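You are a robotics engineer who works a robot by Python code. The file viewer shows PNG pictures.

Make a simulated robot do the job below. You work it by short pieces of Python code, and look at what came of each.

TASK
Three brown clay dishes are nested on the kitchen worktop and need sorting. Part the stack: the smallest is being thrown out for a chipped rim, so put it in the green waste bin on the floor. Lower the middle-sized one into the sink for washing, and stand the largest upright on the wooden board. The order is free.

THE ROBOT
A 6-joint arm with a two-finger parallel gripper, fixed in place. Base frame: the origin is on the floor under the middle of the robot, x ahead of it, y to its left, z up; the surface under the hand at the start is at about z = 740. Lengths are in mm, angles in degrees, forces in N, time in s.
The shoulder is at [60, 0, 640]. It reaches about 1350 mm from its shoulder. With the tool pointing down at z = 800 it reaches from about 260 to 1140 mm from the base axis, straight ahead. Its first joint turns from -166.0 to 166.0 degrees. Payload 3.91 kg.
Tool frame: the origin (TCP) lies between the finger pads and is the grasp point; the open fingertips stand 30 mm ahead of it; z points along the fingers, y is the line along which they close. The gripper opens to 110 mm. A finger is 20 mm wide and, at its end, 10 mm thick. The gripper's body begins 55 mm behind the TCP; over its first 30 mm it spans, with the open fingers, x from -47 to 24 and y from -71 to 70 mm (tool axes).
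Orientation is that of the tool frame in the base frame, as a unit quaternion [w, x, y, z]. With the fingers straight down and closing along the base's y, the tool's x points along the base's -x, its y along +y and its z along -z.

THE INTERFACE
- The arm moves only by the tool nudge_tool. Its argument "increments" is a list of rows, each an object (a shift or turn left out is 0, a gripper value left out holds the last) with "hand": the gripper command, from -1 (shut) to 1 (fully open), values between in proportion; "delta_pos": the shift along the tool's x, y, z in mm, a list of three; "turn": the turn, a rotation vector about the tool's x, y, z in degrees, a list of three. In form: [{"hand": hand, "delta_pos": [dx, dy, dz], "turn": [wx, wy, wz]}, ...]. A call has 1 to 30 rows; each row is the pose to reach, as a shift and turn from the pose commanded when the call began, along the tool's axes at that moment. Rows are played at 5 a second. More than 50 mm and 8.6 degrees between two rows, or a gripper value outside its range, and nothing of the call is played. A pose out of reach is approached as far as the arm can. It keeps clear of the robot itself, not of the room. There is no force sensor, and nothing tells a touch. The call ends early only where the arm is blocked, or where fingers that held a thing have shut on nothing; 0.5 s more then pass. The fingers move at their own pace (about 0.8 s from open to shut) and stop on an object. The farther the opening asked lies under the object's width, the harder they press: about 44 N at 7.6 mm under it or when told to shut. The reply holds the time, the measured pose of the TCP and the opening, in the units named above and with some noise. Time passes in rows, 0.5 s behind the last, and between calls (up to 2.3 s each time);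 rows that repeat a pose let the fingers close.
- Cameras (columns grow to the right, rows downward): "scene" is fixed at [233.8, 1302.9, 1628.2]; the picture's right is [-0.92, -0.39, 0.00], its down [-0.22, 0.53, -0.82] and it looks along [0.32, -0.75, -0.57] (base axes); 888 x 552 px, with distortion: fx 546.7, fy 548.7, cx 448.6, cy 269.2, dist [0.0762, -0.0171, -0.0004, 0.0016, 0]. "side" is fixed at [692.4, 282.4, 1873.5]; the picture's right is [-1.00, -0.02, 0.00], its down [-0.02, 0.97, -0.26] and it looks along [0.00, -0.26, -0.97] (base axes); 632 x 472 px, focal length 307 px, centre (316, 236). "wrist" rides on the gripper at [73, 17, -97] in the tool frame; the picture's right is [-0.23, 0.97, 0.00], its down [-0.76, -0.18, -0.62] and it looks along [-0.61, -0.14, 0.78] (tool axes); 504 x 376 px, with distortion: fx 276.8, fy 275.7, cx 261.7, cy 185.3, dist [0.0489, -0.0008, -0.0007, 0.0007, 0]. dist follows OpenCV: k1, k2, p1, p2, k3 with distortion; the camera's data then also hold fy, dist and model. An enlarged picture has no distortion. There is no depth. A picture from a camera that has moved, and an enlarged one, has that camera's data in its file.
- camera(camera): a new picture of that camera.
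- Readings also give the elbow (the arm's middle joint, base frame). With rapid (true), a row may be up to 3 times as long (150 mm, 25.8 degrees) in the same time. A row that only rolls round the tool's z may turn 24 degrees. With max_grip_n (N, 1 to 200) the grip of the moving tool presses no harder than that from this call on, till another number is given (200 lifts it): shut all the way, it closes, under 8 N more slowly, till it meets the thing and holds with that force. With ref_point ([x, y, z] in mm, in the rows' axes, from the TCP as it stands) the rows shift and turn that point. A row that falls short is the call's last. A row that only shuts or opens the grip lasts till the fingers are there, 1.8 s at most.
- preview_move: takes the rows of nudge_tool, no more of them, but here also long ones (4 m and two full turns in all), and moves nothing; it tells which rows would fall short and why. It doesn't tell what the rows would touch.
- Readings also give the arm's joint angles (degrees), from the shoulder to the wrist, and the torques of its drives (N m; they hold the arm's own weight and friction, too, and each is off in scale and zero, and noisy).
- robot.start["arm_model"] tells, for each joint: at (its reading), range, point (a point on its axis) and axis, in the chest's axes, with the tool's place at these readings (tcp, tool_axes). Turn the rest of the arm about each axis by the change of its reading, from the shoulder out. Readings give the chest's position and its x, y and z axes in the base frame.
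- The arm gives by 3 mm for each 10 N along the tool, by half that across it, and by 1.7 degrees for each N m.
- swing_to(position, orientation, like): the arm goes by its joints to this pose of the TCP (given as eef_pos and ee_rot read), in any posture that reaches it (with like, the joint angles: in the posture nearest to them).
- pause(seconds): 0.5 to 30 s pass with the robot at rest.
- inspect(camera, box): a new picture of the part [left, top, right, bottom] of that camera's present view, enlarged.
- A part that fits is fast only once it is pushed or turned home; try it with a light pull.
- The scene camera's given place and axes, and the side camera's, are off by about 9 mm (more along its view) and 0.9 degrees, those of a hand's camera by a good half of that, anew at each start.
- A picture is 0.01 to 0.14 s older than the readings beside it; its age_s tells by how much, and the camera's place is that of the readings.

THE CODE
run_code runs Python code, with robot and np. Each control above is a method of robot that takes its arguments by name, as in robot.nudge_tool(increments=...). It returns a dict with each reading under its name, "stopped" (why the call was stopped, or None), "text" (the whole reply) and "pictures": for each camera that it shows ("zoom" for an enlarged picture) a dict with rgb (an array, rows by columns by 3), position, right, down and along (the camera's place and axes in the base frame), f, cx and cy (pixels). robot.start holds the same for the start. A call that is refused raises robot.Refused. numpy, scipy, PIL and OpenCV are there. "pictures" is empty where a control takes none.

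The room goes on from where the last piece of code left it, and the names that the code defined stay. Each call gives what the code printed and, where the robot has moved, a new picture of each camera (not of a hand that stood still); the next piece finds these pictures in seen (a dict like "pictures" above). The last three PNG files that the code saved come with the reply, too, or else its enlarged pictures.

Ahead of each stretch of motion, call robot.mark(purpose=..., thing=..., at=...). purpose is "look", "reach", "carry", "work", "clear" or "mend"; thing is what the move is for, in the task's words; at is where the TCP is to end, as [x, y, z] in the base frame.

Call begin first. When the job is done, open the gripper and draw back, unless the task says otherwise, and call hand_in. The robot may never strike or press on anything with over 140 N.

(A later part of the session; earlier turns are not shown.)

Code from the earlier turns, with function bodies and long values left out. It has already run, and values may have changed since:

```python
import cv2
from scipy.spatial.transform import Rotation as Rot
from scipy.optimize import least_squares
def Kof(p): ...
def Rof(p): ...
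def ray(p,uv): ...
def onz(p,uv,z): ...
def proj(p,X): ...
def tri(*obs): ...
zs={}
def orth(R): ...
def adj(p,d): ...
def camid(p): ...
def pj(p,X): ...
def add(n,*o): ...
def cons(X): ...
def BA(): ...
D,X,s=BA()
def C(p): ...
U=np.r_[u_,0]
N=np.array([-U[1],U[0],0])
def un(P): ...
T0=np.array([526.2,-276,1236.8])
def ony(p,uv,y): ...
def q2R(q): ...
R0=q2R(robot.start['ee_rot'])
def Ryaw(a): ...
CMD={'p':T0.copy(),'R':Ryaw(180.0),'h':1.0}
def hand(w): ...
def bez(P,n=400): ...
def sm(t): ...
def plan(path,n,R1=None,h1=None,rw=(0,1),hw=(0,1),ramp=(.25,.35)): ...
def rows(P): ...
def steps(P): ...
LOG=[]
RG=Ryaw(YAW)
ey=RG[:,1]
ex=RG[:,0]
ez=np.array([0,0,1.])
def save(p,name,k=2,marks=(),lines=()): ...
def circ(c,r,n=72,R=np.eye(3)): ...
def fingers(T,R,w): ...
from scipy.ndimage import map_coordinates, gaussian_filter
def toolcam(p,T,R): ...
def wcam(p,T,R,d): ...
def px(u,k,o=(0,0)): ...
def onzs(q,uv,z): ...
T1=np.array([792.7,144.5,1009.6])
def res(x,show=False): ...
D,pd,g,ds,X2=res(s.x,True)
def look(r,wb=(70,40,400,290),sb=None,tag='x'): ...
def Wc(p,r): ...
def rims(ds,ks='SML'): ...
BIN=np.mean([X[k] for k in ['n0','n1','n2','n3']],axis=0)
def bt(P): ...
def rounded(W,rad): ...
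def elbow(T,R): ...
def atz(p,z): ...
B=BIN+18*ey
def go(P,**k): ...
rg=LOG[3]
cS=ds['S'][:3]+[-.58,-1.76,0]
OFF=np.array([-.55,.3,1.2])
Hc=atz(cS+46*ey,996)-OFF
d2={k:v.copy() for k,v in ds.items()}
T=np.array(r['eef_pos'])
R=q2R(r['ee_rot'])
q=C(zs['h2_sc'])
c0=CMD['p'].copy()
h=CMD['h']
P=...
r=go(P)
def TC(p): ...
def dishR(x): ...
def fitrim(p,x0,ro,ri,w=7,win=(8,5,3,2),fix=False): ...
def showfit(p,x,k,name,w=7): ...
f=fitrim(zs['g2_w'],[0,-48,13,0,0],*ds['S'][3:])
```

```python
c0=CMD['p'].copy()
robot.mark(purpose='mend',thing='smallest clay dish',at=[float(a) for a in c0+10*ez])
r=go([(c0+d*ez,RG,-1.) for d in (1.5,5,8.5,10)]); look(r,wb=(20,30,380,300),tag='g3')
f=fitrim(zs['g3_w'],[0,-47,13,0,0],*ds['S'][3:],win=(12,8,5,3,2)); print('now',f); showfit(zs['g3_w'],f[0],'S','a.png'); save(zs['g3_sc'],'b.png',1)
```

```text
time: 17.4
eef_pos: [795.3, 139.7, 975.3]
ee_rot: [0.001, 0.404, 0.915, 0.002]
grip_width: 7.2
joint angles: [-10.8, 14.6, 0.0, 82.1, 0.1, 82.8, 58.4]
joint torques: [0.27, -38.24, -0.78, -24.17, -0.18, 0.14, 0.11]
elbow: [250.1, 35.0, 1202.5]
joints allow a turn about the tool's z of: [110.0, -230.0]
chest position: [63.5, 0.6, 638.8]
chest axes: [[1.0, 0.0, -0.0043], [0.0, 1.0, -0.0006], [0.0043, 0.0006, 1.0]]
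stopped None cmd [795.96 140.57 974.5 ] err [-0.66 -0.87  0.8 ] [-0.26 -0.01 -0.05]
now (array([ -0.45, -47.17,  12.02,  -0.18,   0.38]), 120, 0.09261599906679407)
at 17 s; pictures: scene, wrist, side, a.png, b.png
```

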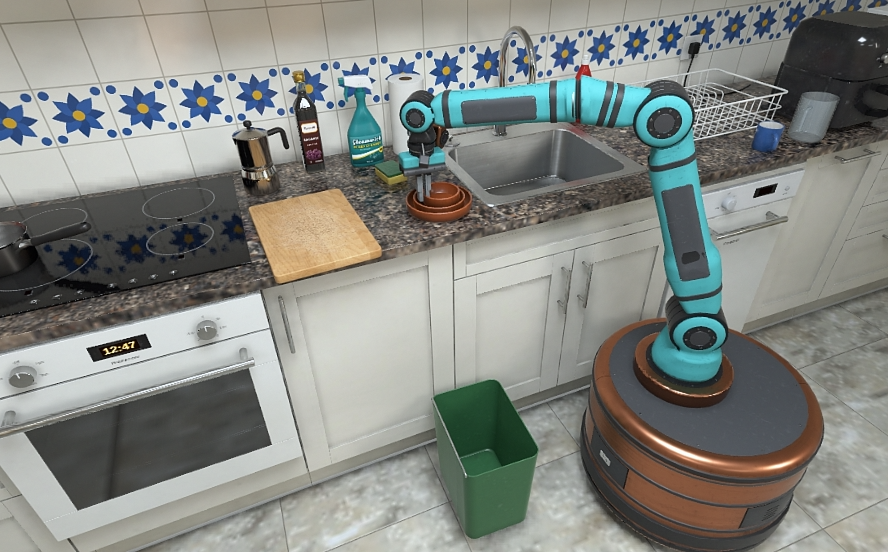

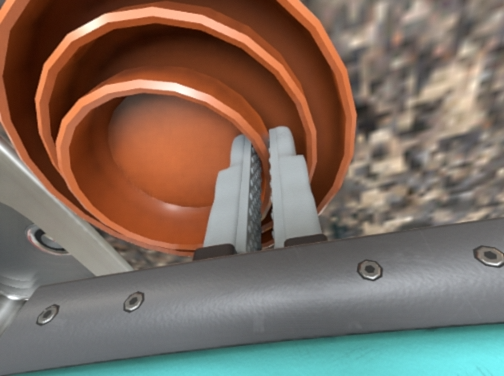

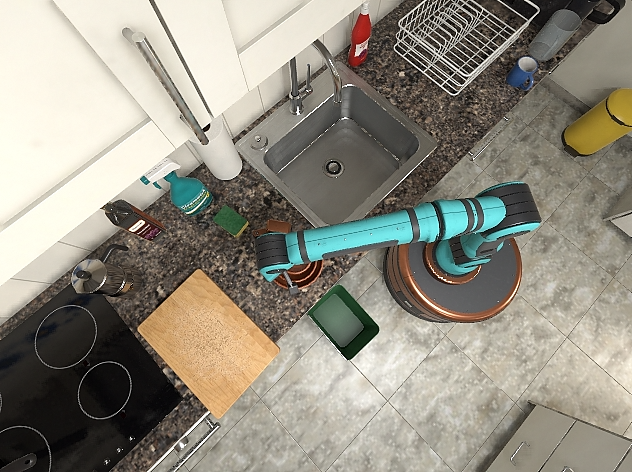

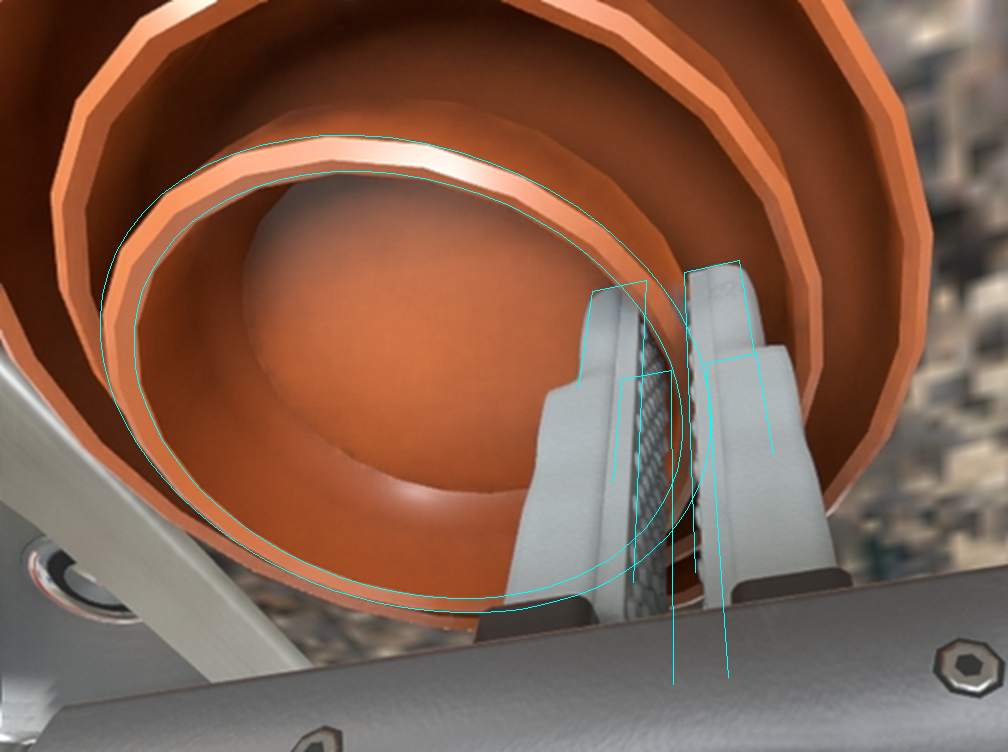

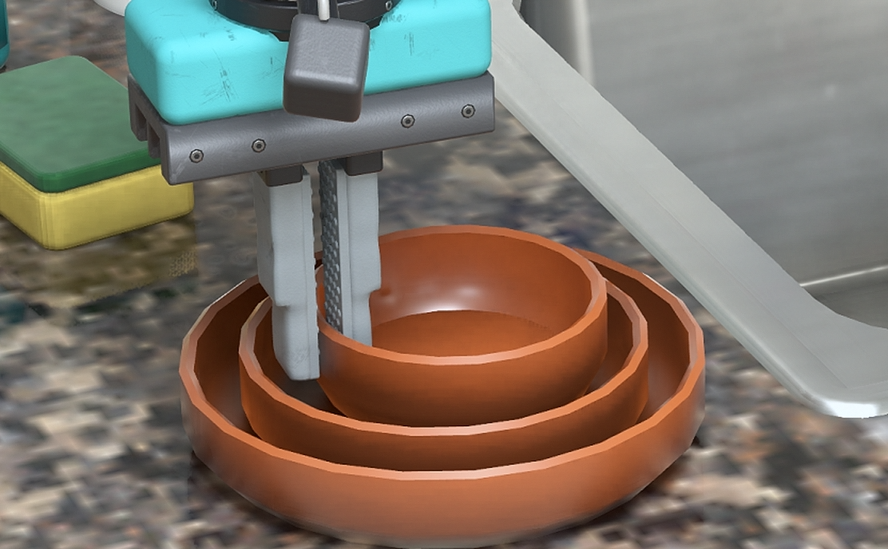

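```python
robot.mark(purpose='carry',thing='smallest clay dish into the green waste bin',at=[float(a) for a in atz(B,55)])
P=plan(bez([CMD['p'],atz(CMD['p'],1012)]),5,ramp=(.4,.4)); print(steps(P))
r=go(P); look(r,wb=(20,30,380,300),tag='g3')
f=fitrim(zs['g3_w'],[0,-47,13,0,0],*ds['S'][3:],win=(12,8,5,3,2)); print('now',f); showfit(zs['g3_w'],f[0],'S','a.png'); save(zs['g3_sc'],'b.png',1)
```

```text
(np.float64(12.187500000000114), np.float64(0.0))
time: 18.7
eef_pos: [795.3, 140.1, 1012.9]
ee_rot: [0.001, 0.404, 0.915, 0.002]
grip_width: 7.2
joint angles: [-10.8, 14.6, 0.0, 78.3, 0.1, 86.7, 58.4]
joint torques: [0.13, -38.85, -1.04, -23.57, -0.06, 0.03, 0.01]
elbow: [251.0, 34.4, 1200.8]
joints allow a turn about the tool's z of: [110.0, -230.0]
chest position: [63.6, 0.6, 638.8]
chest axes: [[1.0, 0.0, -0.0043], [0.0, 1.0, -0.0006], [0.0043, 0.0006, 1.0]]
stopped None cmd [ 795.96  140.57 1012.  ] err [-0.66 -0.47  0.9 ] [-0.26 -0.01 -0.05]
now (array([ -0.53, -47.21,  12.09,  -0.27,   0.15]), 118, 0.08624571972207207)
at 19 s; pictures: scene, wrist, side, a.png, b.png
```

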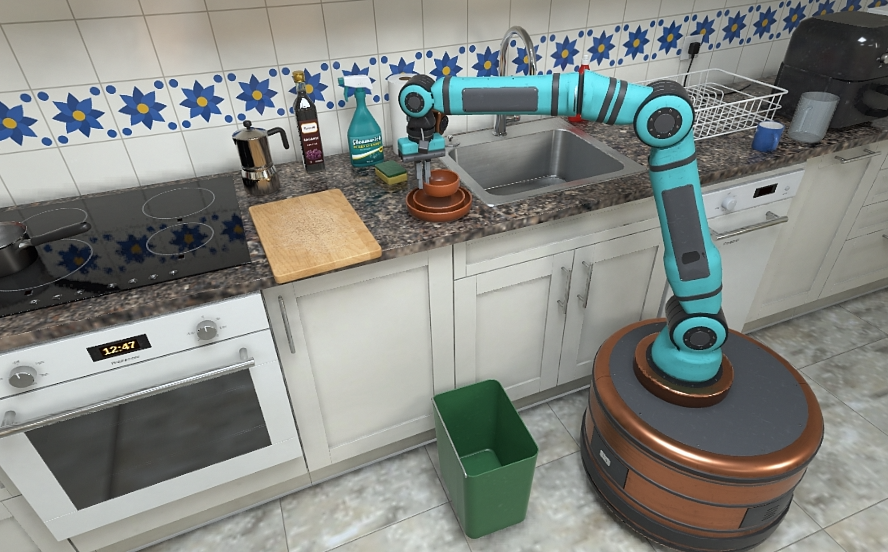

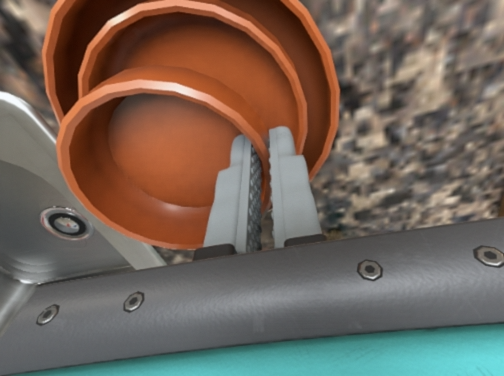

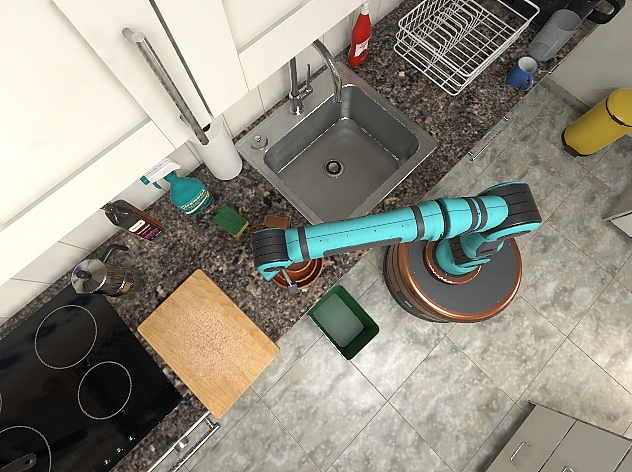

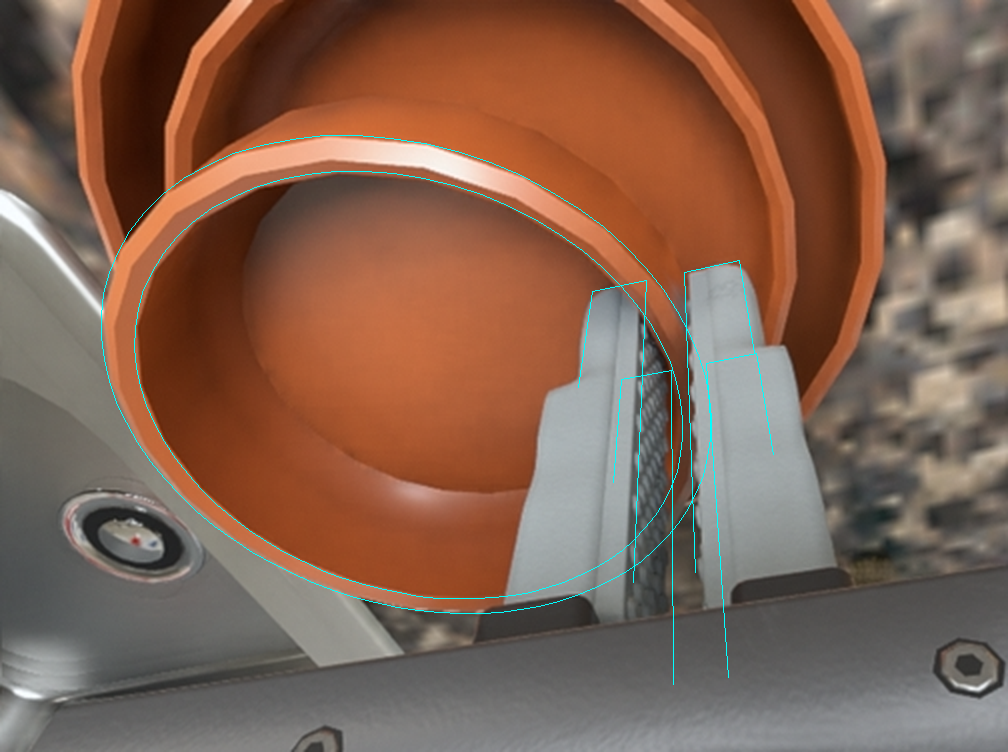

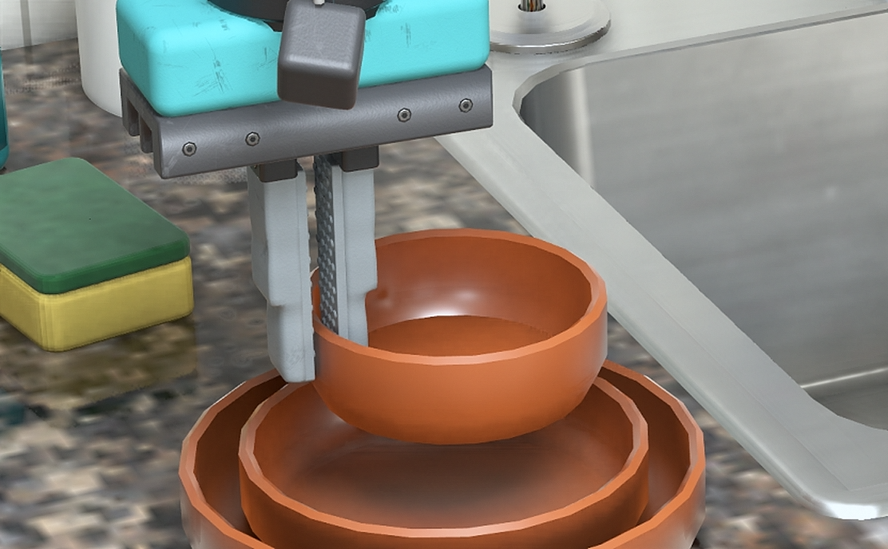

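```python
path=rounded([CMD['p'],atz(B+30*N,1035),atz(B+25*N,640),atz(B,510),atz(B,420)],[(110,150),60,40])
P=plan(path,29,ramp=(.22,.25)); print(steps(P))
r=go(P)
zs['b1_sc']=robot.inspect(camera='scene',box=[390,290,600,500])['pictures']['zoom']
zs['b1_si']=robot.inspect(camera='side',box=[255,225,415,375])['pictures']['zoom']
zs['st_sc']=robot.inspect(camera='scene',box=[390,165,490,235])['pictures']['zoom']
zs['st_si']=robot.inspect(camera='side',box=[250,225,340,295])['pictures']['zoom']
zs['b1_w']=robot.inspect(camera='wrist',box=[0,0,504,376])['pictures']['zoom']
print(fitrim(zs['b1_w'],[0,-47,12,0,0],*ds['S'][3:],win=(5,3,2)))
def rect(x0,x1,y0,y1,z): return np.vstack([np.linspace(atz(BIN+a[0]*ex+a[1]*ey,z),atz(BIN+b[0]*ex+b[1]*ey,z),10) for a,b in [((x0,y0),(x1,y0)),((x1,y0),(x1,y1)),((x1,y1),(x0,y1)),((x0,y1),(x0,y0))]])
BL=[rect(-156,153.5,-117,104,329),rect(-137,133,-98.5,91,7)]
T=np.array(r['eef_pos']);R=q2R(r['ee_rot'])
q=Wc(zs['b1_w'],r); save(zs['b1_w'],'a.png',2,lines=[pj(q,l) for l in BL])
q=C(zs['b1_sc']); save(zs['b1_sc'],'b.png',1.5,lines=[pj(q,l) for l in BL+fingers(T,R,7)+[circ(T+R@[-.5,-47.2,12],51.7)]])
save(zs['b1_si'],'c.png',1.5,lines=[pj(C(zs['b1_si']),l) for l in BL])
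```

```text
(np.float64(39.01000031507949), np.float64(0.0))
time: 24.9
eef_pos: [575.8, 314.9, 419.7]
ee_rot: [0.002, 0.404, 0.915, 0.001]
grip_width: 7.1
joint angles: [-31.5, 31.9, 0.0, 126.1, -0.1, 21.5, 79.2]
joint torques: [0.35, -42.58, -0.84, -10.74, -0.23, 0.05, -0.01]
elbow: [362.4, 187.5, 1122.2]
joints allow a turn about the tool's z of: [90.0, -250.0]
chest position: [62.4, 1.9, 639.1]
chest axes: [[1.0, 0.0, -0.0042], [0.0, 1.0, -0.002], [0.0042, 0.002, 1.0]]
stopped None cmd [575.12 314.3  420.  ] err [ 0.68  0.6  -0.3 ] [-0.2  -0.16 -0.05]
(array([ -0.62, -47.55,  12.8 ,   0.  ,  -0.02]), 141, 0.10450649823730629)
at 25 s; pictures: scene, wrist, side, a.png, b.png, c.png
```

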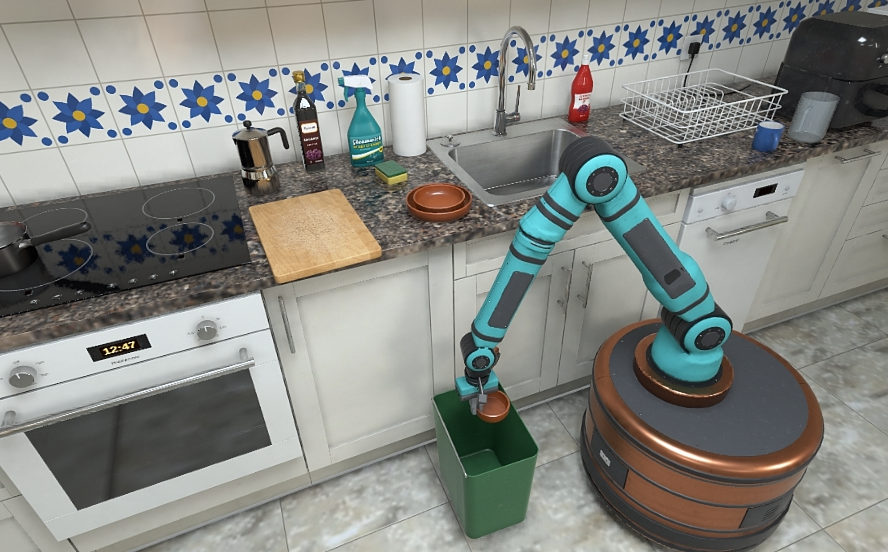

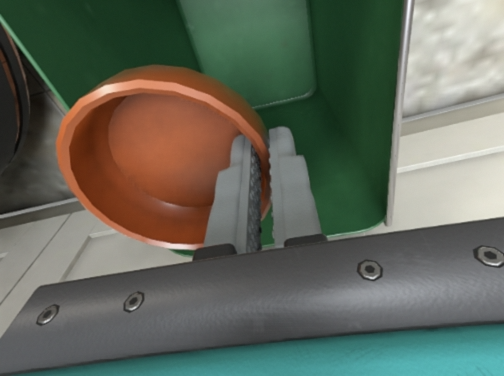

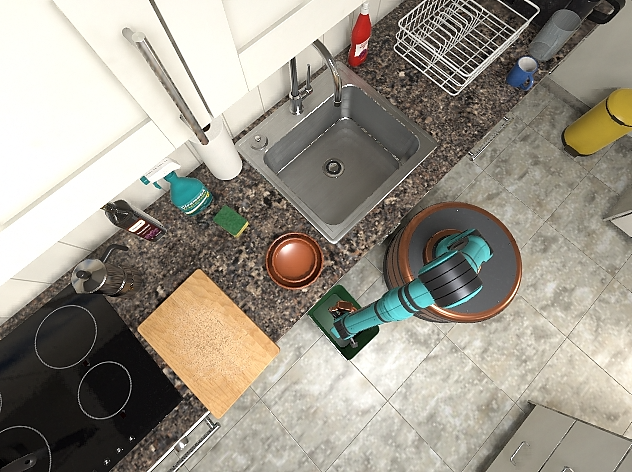

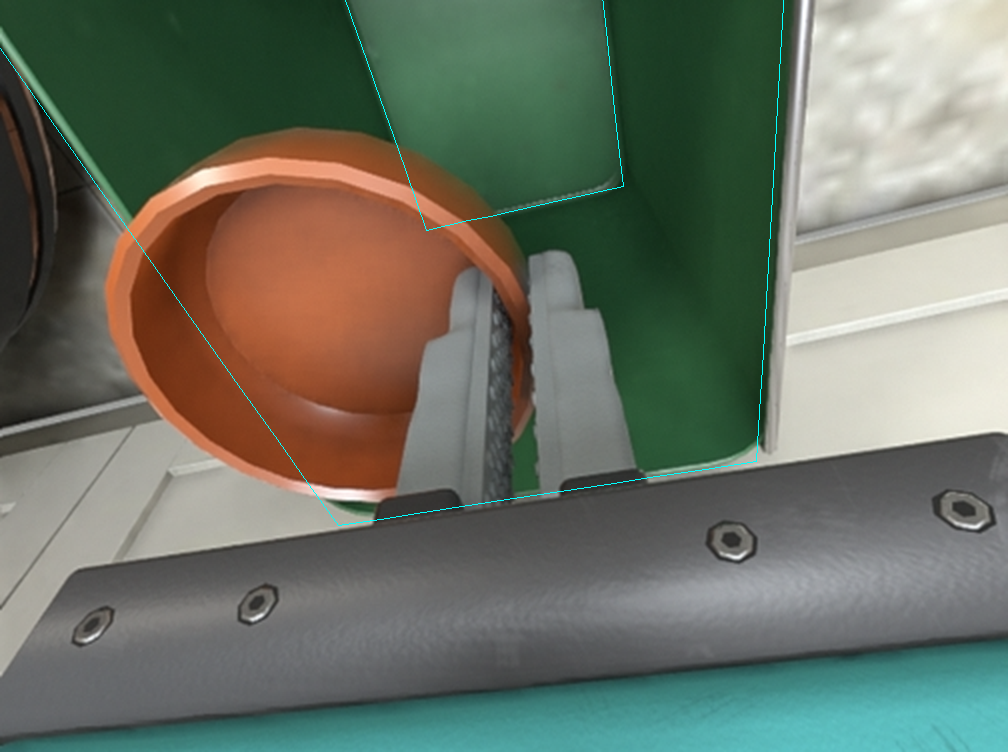

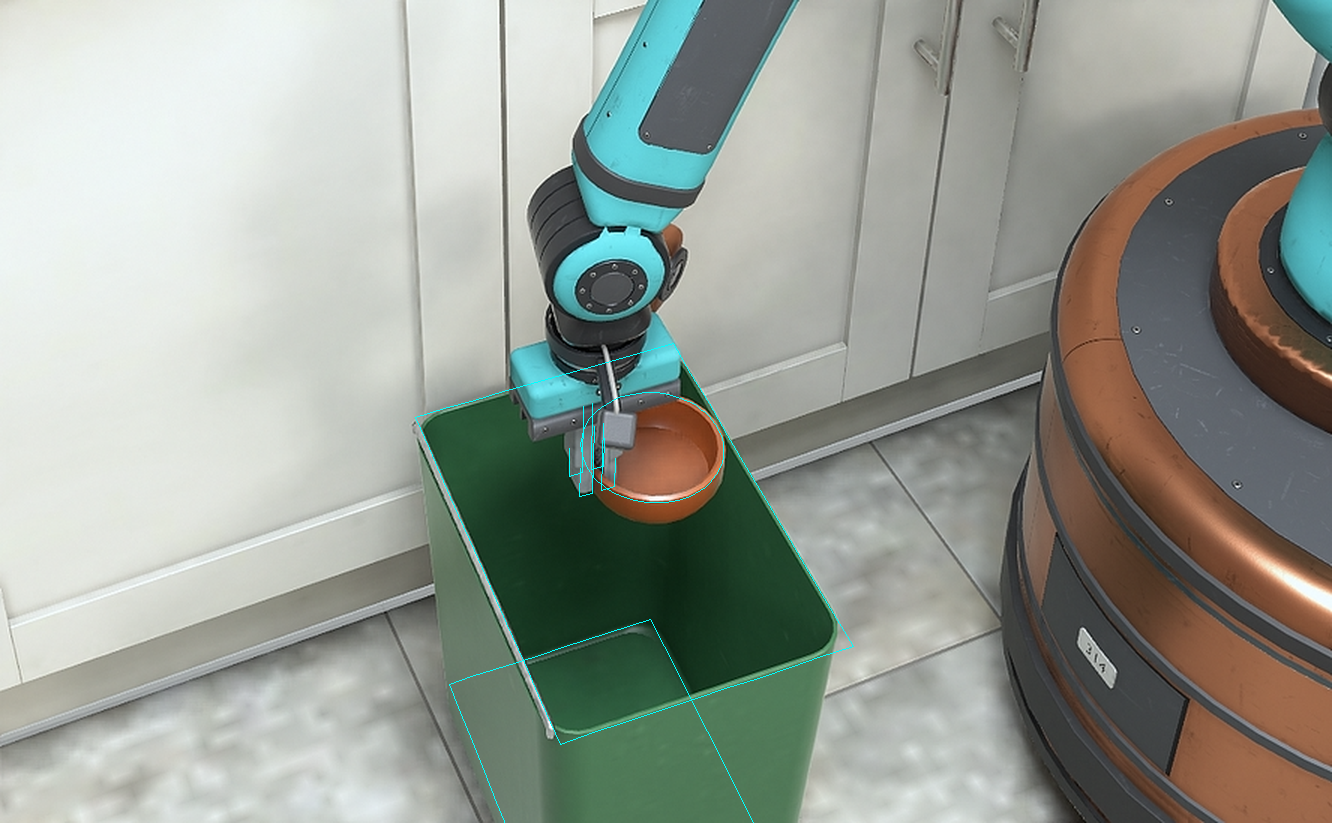

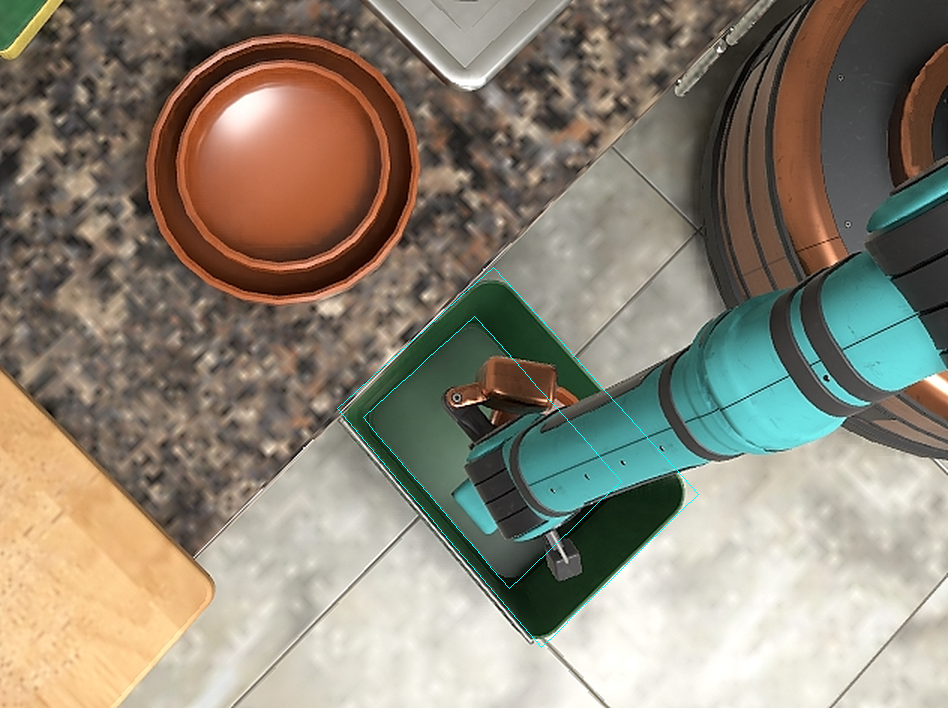

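```python
B2=BIN+14.5*ey
az=np.arctan2(B2[1],B2[0]-60); tax=np.array([-np.sin(az),np.cos(az),0])
RB=Rot.from_rotvec(np.radians(3.5)*tax).as_matrix()@RG; print(RB[:,2],bt(atz(B2,52)-205*RB[:,2]))
P=plan(bez([CMD['p'],atz(B2,52)]),17,RB,rw=(0.05,.75),ramp=(.22,.55)); print(steps(P),[round(p[2]) for p,_,_ in P])
pv=robot.preview_move(increments=rows(P))['text']; print(pv)
if pv.startswith('every row'):
    r=go(P)
    zs['b2_sc']=robot.inspect(camera='scene',box=[390,340,600,550])['pictures']['zoom']
    zs['b2_si']=robot.inspect(camera='side',box=[285,265,415,385])['pictures']['zoom']
    zs['b2_w']=robot.inspect(camera='wrist',box=[0,0,504,376])['pictures']['zoom']
    print(fitrim(zs['b2_w'],[0,-47,12,0,0],*ds['S'][3:],win=(5,3,2)))
    q=Wc(zs['b2_w'],r); save(zs['b2_w'],'a.png',2,lines=[pj(q,BL[1])])
    q=C(zs['b2_sc']); save(zs['b2_sc'],'b.png',1.2,lines=[pj(q,l) for l in BL])
```

```text
[-0.05 -0.03 -1.  ] [ -2.38  26.79 256.62]
(np.float64(34.37245706252215), np.float64(0.43901643702463594)) [417, 403, 378, 344, 310, 275, 241, 207, 173, 142, 115, 93, 76, 64, 57, 54, 52]
every row is in reach
time: 29.2
eef_pos: [575.2, 312.6, 51.9]
ee_rot: [-0.017, 0.402, 0.915, -0.027]
grip_width: 7.1
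joint angles: [-31.4, 69.1, 0.0, 111.1, -4.3, 3.1, 83.2]
joint torques: [-0.02, -56.01, -0.67, -1.79, -0.1, 0.31, -0.09]
elbow: [546.7, 294.1, 806.9]
joints allow a turn about the tool's z of: [100.0, -260.0]
chest position: [63.4, 1.4, 640.2]
chest axes: [[1.0, 0.0, -0.0052], [0.0, 1.0, -0.0026], [0.0052, 0.0026, 1.0]]
stopped None cmd [572.53 311.95  52.  ] err [ 2.67  0.65 -0.1 ] [ 0.18 -0.14 -0.26]
(array([ -0.66, -47.6 ,  12.88,   0.05,  -0.07]), 142, 0.1263896129228037)
at 29 s; pictures: scene, wrist, side, a.png, b.png
```

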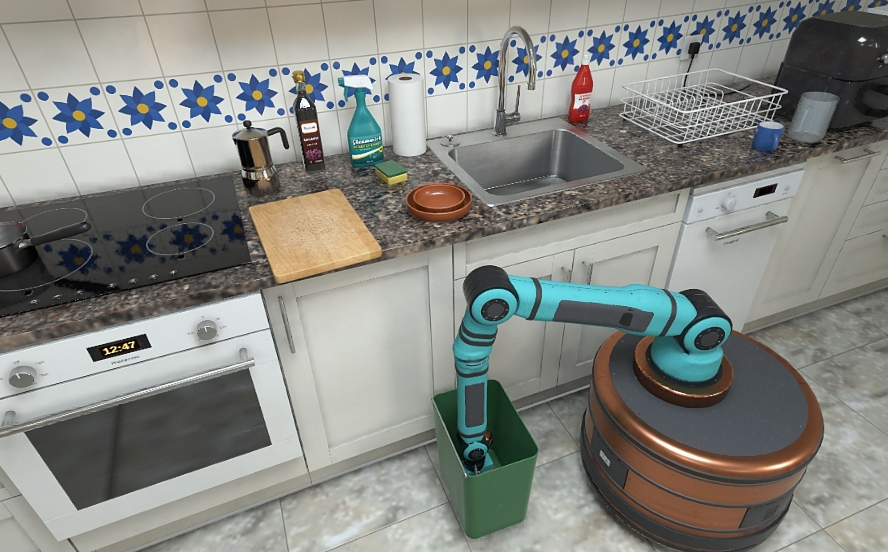

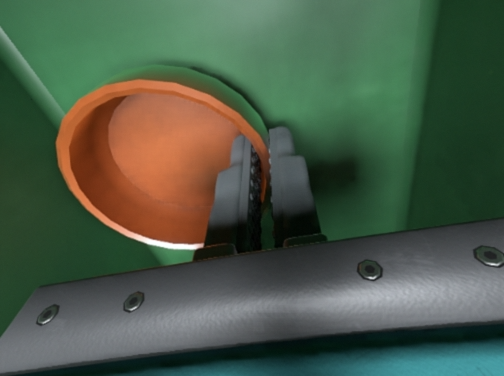

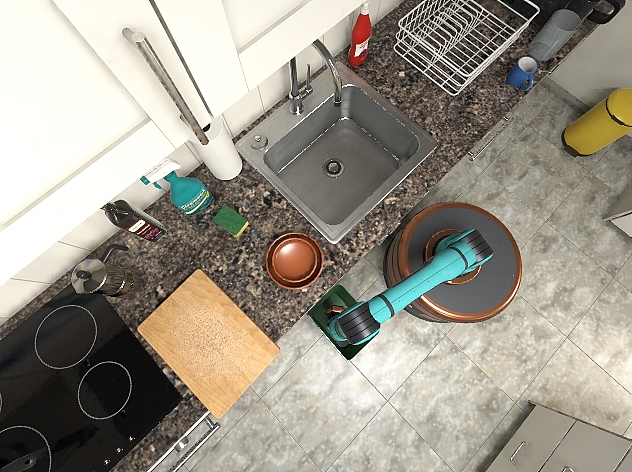

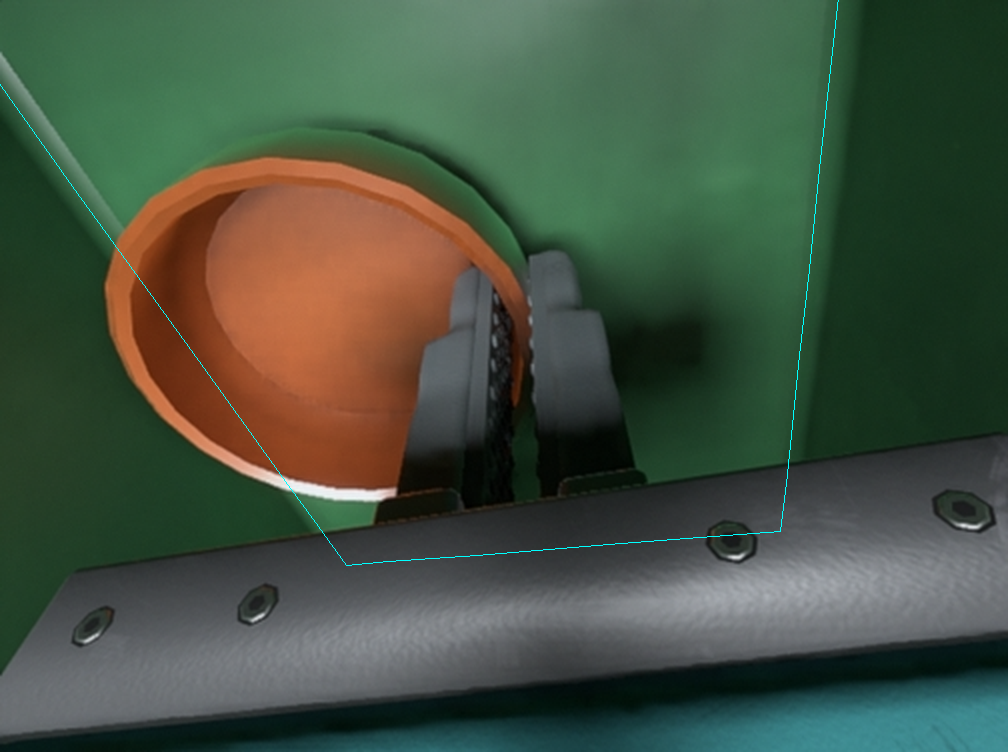

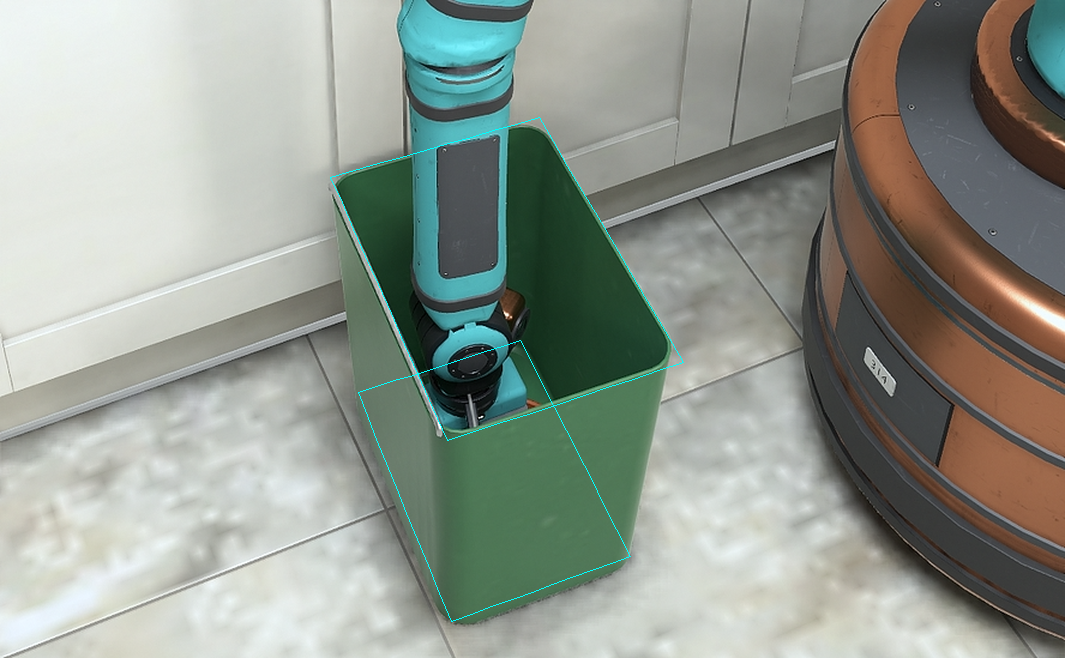

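```python
for uv in [(150,108),(215,52),(325,72),(325,112),(313,392),(356,382)]:
    print(uv,RG.T@(onz(C(zs['h1_si']),uv,1009.7+120)-T1))
print(np.array([un(onz(C(zs['sink_si']),uv,911)) for uv in [(175,230),(300,125),(370,113),(490,215),(485,262),(335,402),(275,402),(157,285)]]))
SP=tri((C(zs['hand_sc']),(232,484)),(C(zs['hand_si']),(88,372)))[0]; print(un(SP),un(X['drain']))
print('drain radius',np.linalg.norm(onz(C(zs['sink_si']),(282,287),739)-onz(C(zs['sink_si']),(332,287),739))/2)
print('floor corner',tri((C(zs['sink_si']),(333,175)),(C(zs['sink_sc']),(497,313)),(wcam(zs['sink_w'],T0,R0,D[2]),(119,94))))
HP=np.array([[24,58],[24,-58],[-24,58],[-24,-58],[-47,35],[92,38],[100,8],[-98,22],[-85,25],[-100,-15],[-58,-65],[-40,-50]])
best=[]
for yaw in range(100,250,10):
    Rr=Ryaw(yaw); bb=None
    for u in range(100,420,5):
        for n in range(-700,-480,5):
            T=u*U+n*N; hp=un(T+np.c_[HP,0*HP[:,0]]@Rr.T); dc=un(T-66*Rr[:,1])
            wall=min((hp[:,0]+2).min(),(458-hp[:,0]).min(),(-449-hp[:,1]).min(),dc[0]-70-12,445-dc[0]-70,-462-dc[1]-70)
            sp=np.hypot(hp[:,0]-229,np.maximum(hp[:,1]+677,0)).min()-14
            if abs(u-229)<110 and n<-600: sp=0
            dr=np.hypot(dc[0]-225.6,dc[1]+663.5)-45-62
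            sc=min(wall,sp,dr+40)
            if bb is None or sc>bb[0]: bb=(sc,yaw,u,n,wall,sp,dr,dc[0],dc[1])
    print(np.array(bb))
```

```text
(150, 108) [-101.14    1.86 -120.1 ]
(215, 52) [-102.65  -48.92 -120.1 ]
(325, 72) [ -49.5   -90.02 -120.1 ]
(325, 112) [ -30.67  -73.98 -120.1 ]
(313, 392) [  88.7    36.54 -120.1 ]
(356, 382) [ 100.49   14.95 -120.1 ]
[[ 375.18 -824.09  911.  ]
 [  96.07 -823.68  911.  ]
 [  -3.6  -758.99  911.  ]
 [  -0.71 -493.86  911.  ]
 [  67.76 -444.88  911.  ]
 [ 399.21 -448.93  911.  ]
 [ 462.38 -510.78  911.  ]
 [ 459.48 -773.09  911.  ]]
[ 228.75 -677.38 1114.65] [ 225.74 -663.21  738.76]
drain radius 45.413625325778625
floor corner (array([ 585.95, -538.58,  745.25]), [4.4, 3.6, 2.2])
[  28.95  100.    345.   -625.     28.95   32.15   -6.32  291.04 -586.99]
[  39.64  110.    340.   -600.     39.94   40.91   -0.36  280.26 -571.94]
[  40.74  120.    355.   -595.     40.74   50.53    1.03  291.3  -577.74]
[  38.    130.    360.   -590.     38.08   56.41   -2.    294.27 -584.06]
[  33.18  140.    365.   -585.     33.18   67.36   -3.36  299.24 -590.57]
[  30.79  150.    365.   -580.     30.79   77.31   -6.25  301.2  -596.9 ]
[  31.37  160.    360.   -700.     35.28   54.28   -8.63  300.11 -727.72]
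[  33.96  170.    350.   -700.     33.96   45.69   -4.83  295.83 -737.7 ]
[  33.3   180.    340.   -700.     33.3    38.95    0.08  293.2  -746.54]
[  31.95  190.    175.   -565.     31.95   32.28   -7.83  136.99 -618.96]
[  39.94  200.    150.   -565.     39.94   42.14    3.67  121.94 -624.74]
[  40.74  210.    140.   -560.     40.74   49.48    3.29  122.74 -623.7 ]
[  38.12  220.    135.   -555.     38.12   52.93   -1.41  129.06 -620.73]
[  39.29  230.    315.   -550.     41.18   80.87   -0.71  320.57 -615.76]
[  43.73  240.    310.   -555.     43.79   80.09    3.73  326.9  -618.8 ]
at 29 s; pictures: none, as the robot has not moved
```

```python
up=atz(B,440)
robot.mark(purpose='clear',thing='smallest clay dish in the green waste bin',at=[float(a) for a in up])
h20=hand(20)
P=[(CMD['p'].copy(),CMD['R'].copy(),h20)]+plan(bez([CMD['p'],up]),14,RG,h20,rw=(.25,.9),hw=(-1,0),ramp=(.4,.25)); print(steps(P))
r=go(P)
zs['b3_si']=robot.inspect(camera='side',box=[285,265,415,385])['pictures']['zoom']
```

```text
(np.float64(40.313328390790254), np.float64(0.5689576695493869))
time: 32.8
eef_pos: [575.2, 313.7, 439.3]
ee_rot: [-0.001, 0.404, 0.915, 0.0]
grip_width: 20.5
joint angles: [-31.3, 30.1, 0.0, 126.0, 0.3, 23.7, 78.7]
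joint torques: [0.97, -40.49, -1.22, -11.75, 0.01, 0.1, -0.12]
elbow: [348.2, 175.8, 1129.6]
joints allow a turn about the tool's z of: [90.0, -250.0]
chest position: [62.2, 1.2, 640.1]
chest axes: [[1.0, 0.0, -0.0039], [0.0, 1.0, -0.0018], [0.0039, 0.0018, 1.0]]
stopped None cmd [575.12 314.3  440.  ] err [ 0.08 -0.6  -0.7 ] [ 0.05  0.1  -0.05]
at 33 s; pictures: scene, wrist, side, 093_zoom.png
```

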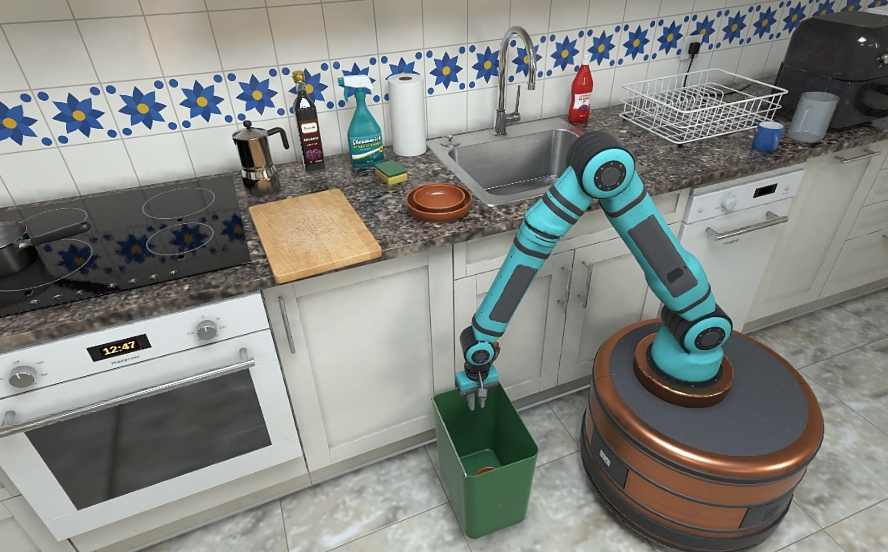

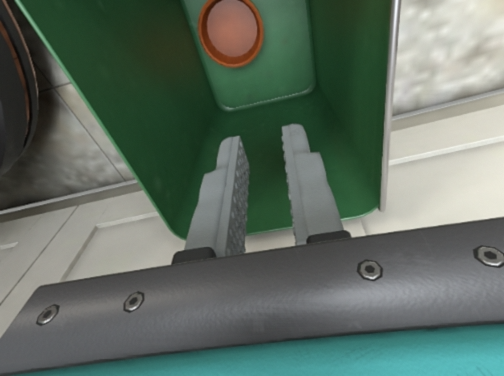

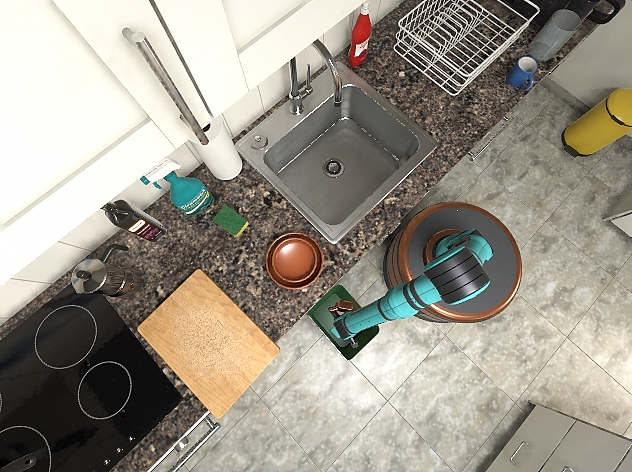

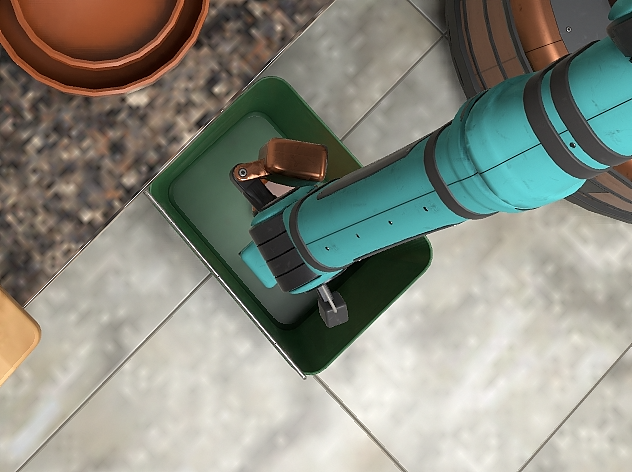

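```python
cM=ds['M'][:3]-.6*ey; OFF=np.array([-.7,-.1,.6])
robot.mark(purpose='reach',thing='middle-sized clay dish',at=[float(a) for a in atz(cM+63*ey,960)])
Hc=atz(cM+64*ey,991)-OFF
path=rounded([CMD['p'],atz(B+25*N,640),atz(B+30*N,1040),atz(Hc,1030),Hc],[60,(150,110),(90,34)])
P=plan(path,26,RG,hand(16),hw=(.3,.31),ramp=(.18,.3)); print(steps(P))
r=go(P); look(r,wb=(0,0,380,284),tag='h3')
fM=fitrim(zs['h3_w'],[0,-64,43,0,0],*ds['M'][3:],w=16,fix=True); fL=fitrim(zs['h3_w'],[0,-63.5,48,0,0],*ds['L'][3:],w=16,fix=True); print(fM,fL)
d2={k:v.copy() for k,v in ds.items()}; d2['M'][:3]=cM
showfit(zs['h3_w'],fM[0],'M','a.png',16)
q=C(zs['h3_sc']); save(zs['h3_sc'],'b.png',1.5,lines=[pj(q,l) for l in fingers(CMD['p']+OFF,RG,16)+rims(d2,'ML')])
```

```text
(np.float64(44.30056367485637), np.float64(3.9427160433339986e-15))
time: 38.5
eef_pos: [809.9, 155.2, 990.6]
ee_rot: [-0.001, 0.404, 0.915, 0.001]
grip_width: 17.4
joint angles: [-11.7, 16.5, 0.0, 77.9, 0.1, 85.4, 59.4]
joint torques: [-0.01, -39.16, -0.72, -22.28, -0.15, -0.12, 0.04]
elbow: [265.6, 41.5, 1195.8]
joints allow a turn about the tool's z of: [110.0, -230.0]
chest position: [62.2, -0.1, 640.0]
chest axes: [[1.0, -0.0001, -0.0043], [0.0001, 1.0, -0.0007], [0.0043, 0.0007, 1.0]]
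stopped None cmd [811.04 155.69 990.4 ] err [-1.14 -0.49  0.2 ] [-0.06  0.15 -0.05]
(array([ -0.07, -64.32,  43.48,   0.  ,   0.  ]), 130, 0.12785519931686196) (array([  0.95, -63.24,  47.92,   0.  ,   0.  ]), 71, 0.20635134972295077)
at 38 s; pictures: scene, wrist, side, a.png, b.png
```

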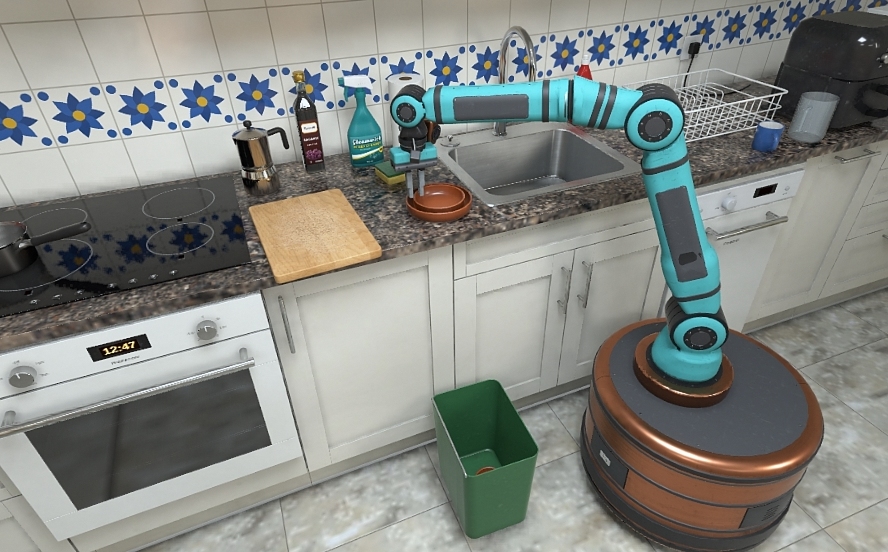

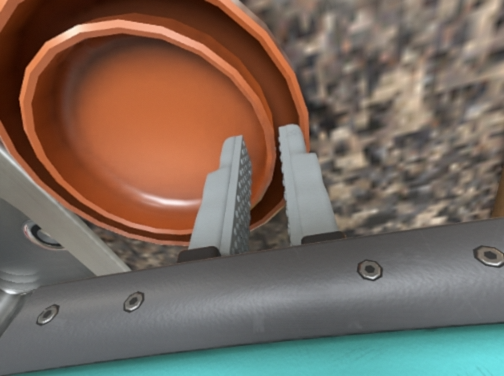

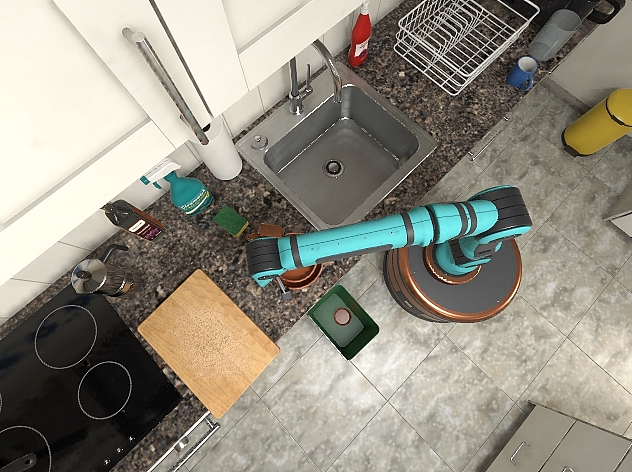

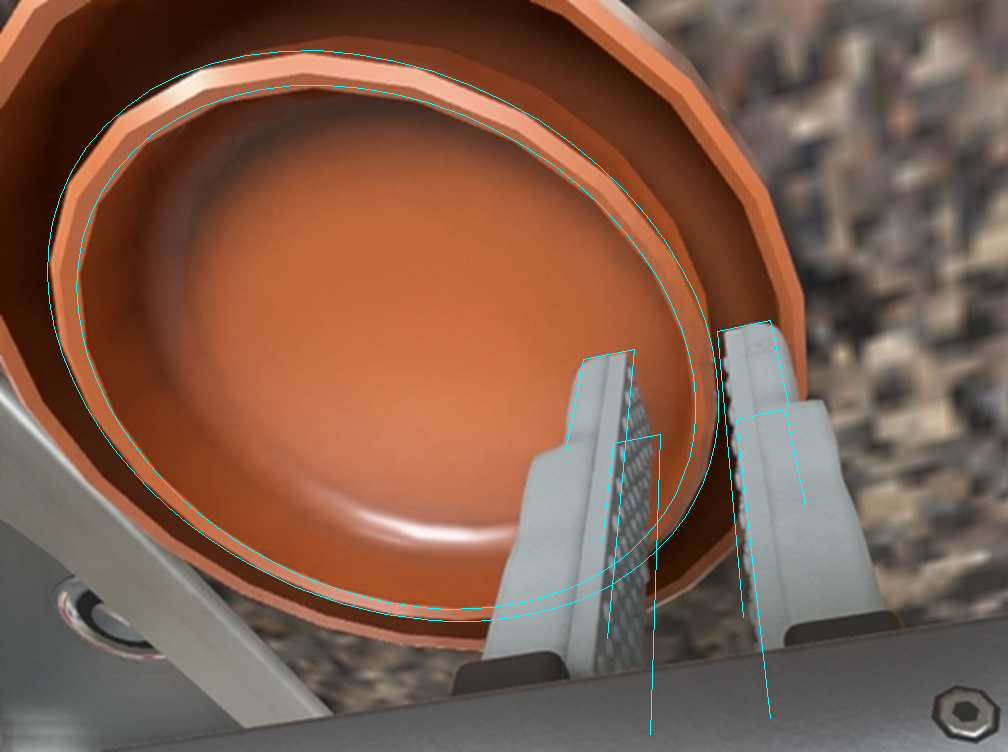

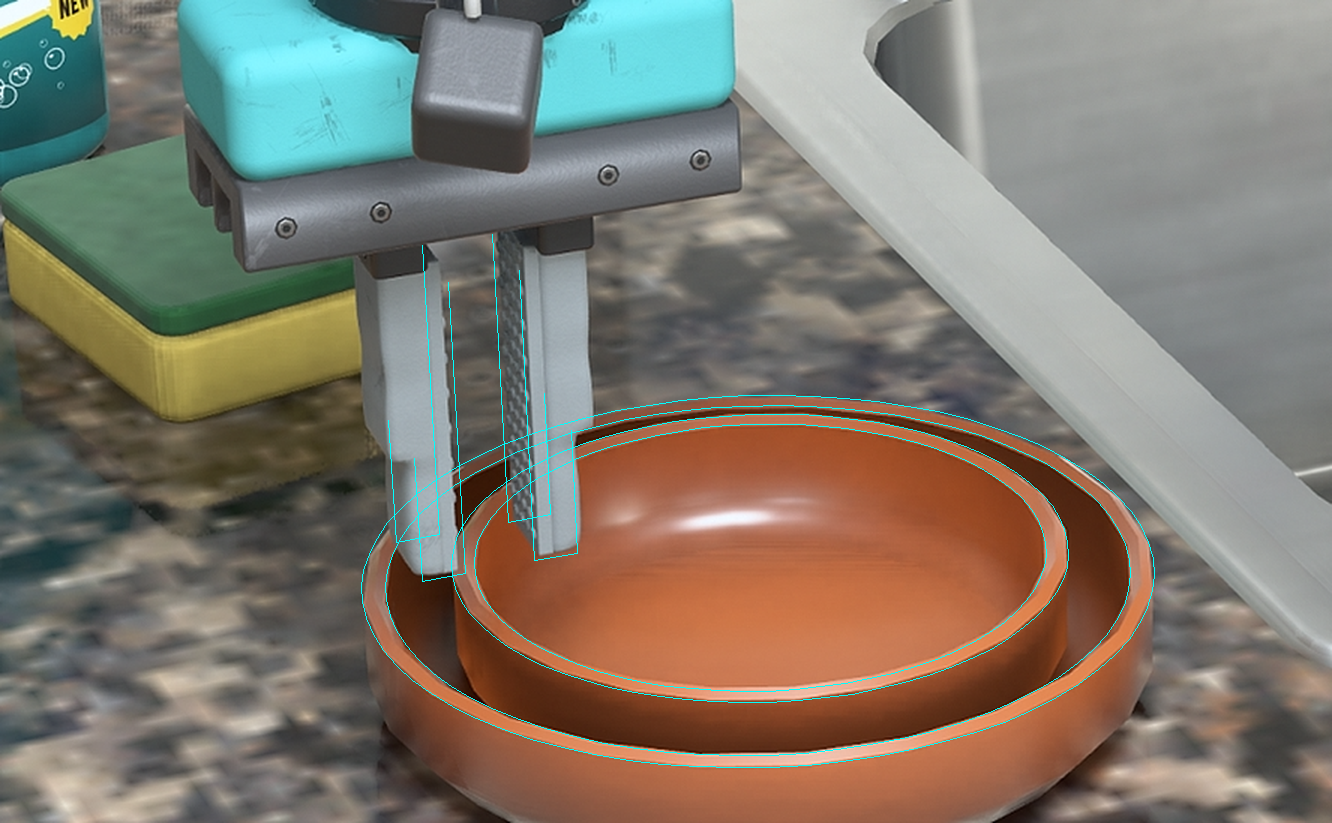

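```python
c0=CMD['p'].copy(); h=CMD['h']
P=[(atz(c0-d*ey,z),RG,hh) for d,z,hh in [(0.5,985.5,h),(1,978,h),(1.5,974.4,h),(3.8,973.9,h),(6.2,973.2,h),(6.8,969.4,h),(6.8,964,h),(6.8,960.2,h),(6.8,959.5,h),(5,959.5,h),(2,959.5,-1.),(2,959.5,-1.),(2,959.5,-1.)]]
r=go(P); look(r,wb=(0,10,380,294),tag='g4')
f=fitrim(zs['g4_w'],[0,-65.5,12.5,0,0],*ds['M'][3:]); print('now',f); showfit(zs['g4_w'],f[0],'M','a.png'); save(zs['g4_sc'],'b.png',1)
```

```text
time: 41.8
eef_pos: [810.7, 153.0, 959.9]
ee_rot: [-0.001, 0.404, 0.915, 0.0]
grip_width: 7.3
joint angles: [-11.6, 16.5, 0.0, 81.1, 0.0, 82.2, 59.3]
joint torques: [0.76, -38.28, -0.68, -21.17, 0.04, 0.18, 0.01]
elbow: [265.6, 41.5, 1195.8]
joints allow a turn about the tool's z of: [110.0, -230.0]
chest position: [62.1, -0.1, 640.0]
chest axes: [[1.0, 0.0, -0.0043], [0.0, 1.0, -0.0007], [0.0043, 0.0007, 1.0]]
stopped None cmd [809.56 154.34 959.5 ] err [ 1.14 -1.34  0.4 ] [ 0.05  0.1  -0.05]
now (array([ -0.03, -65.79,  12.98,   0.27,  -1.66]), 54, 0.15856669892993125)
at 42 s; pictures: scene, wrist, side, a.png, b.png
```

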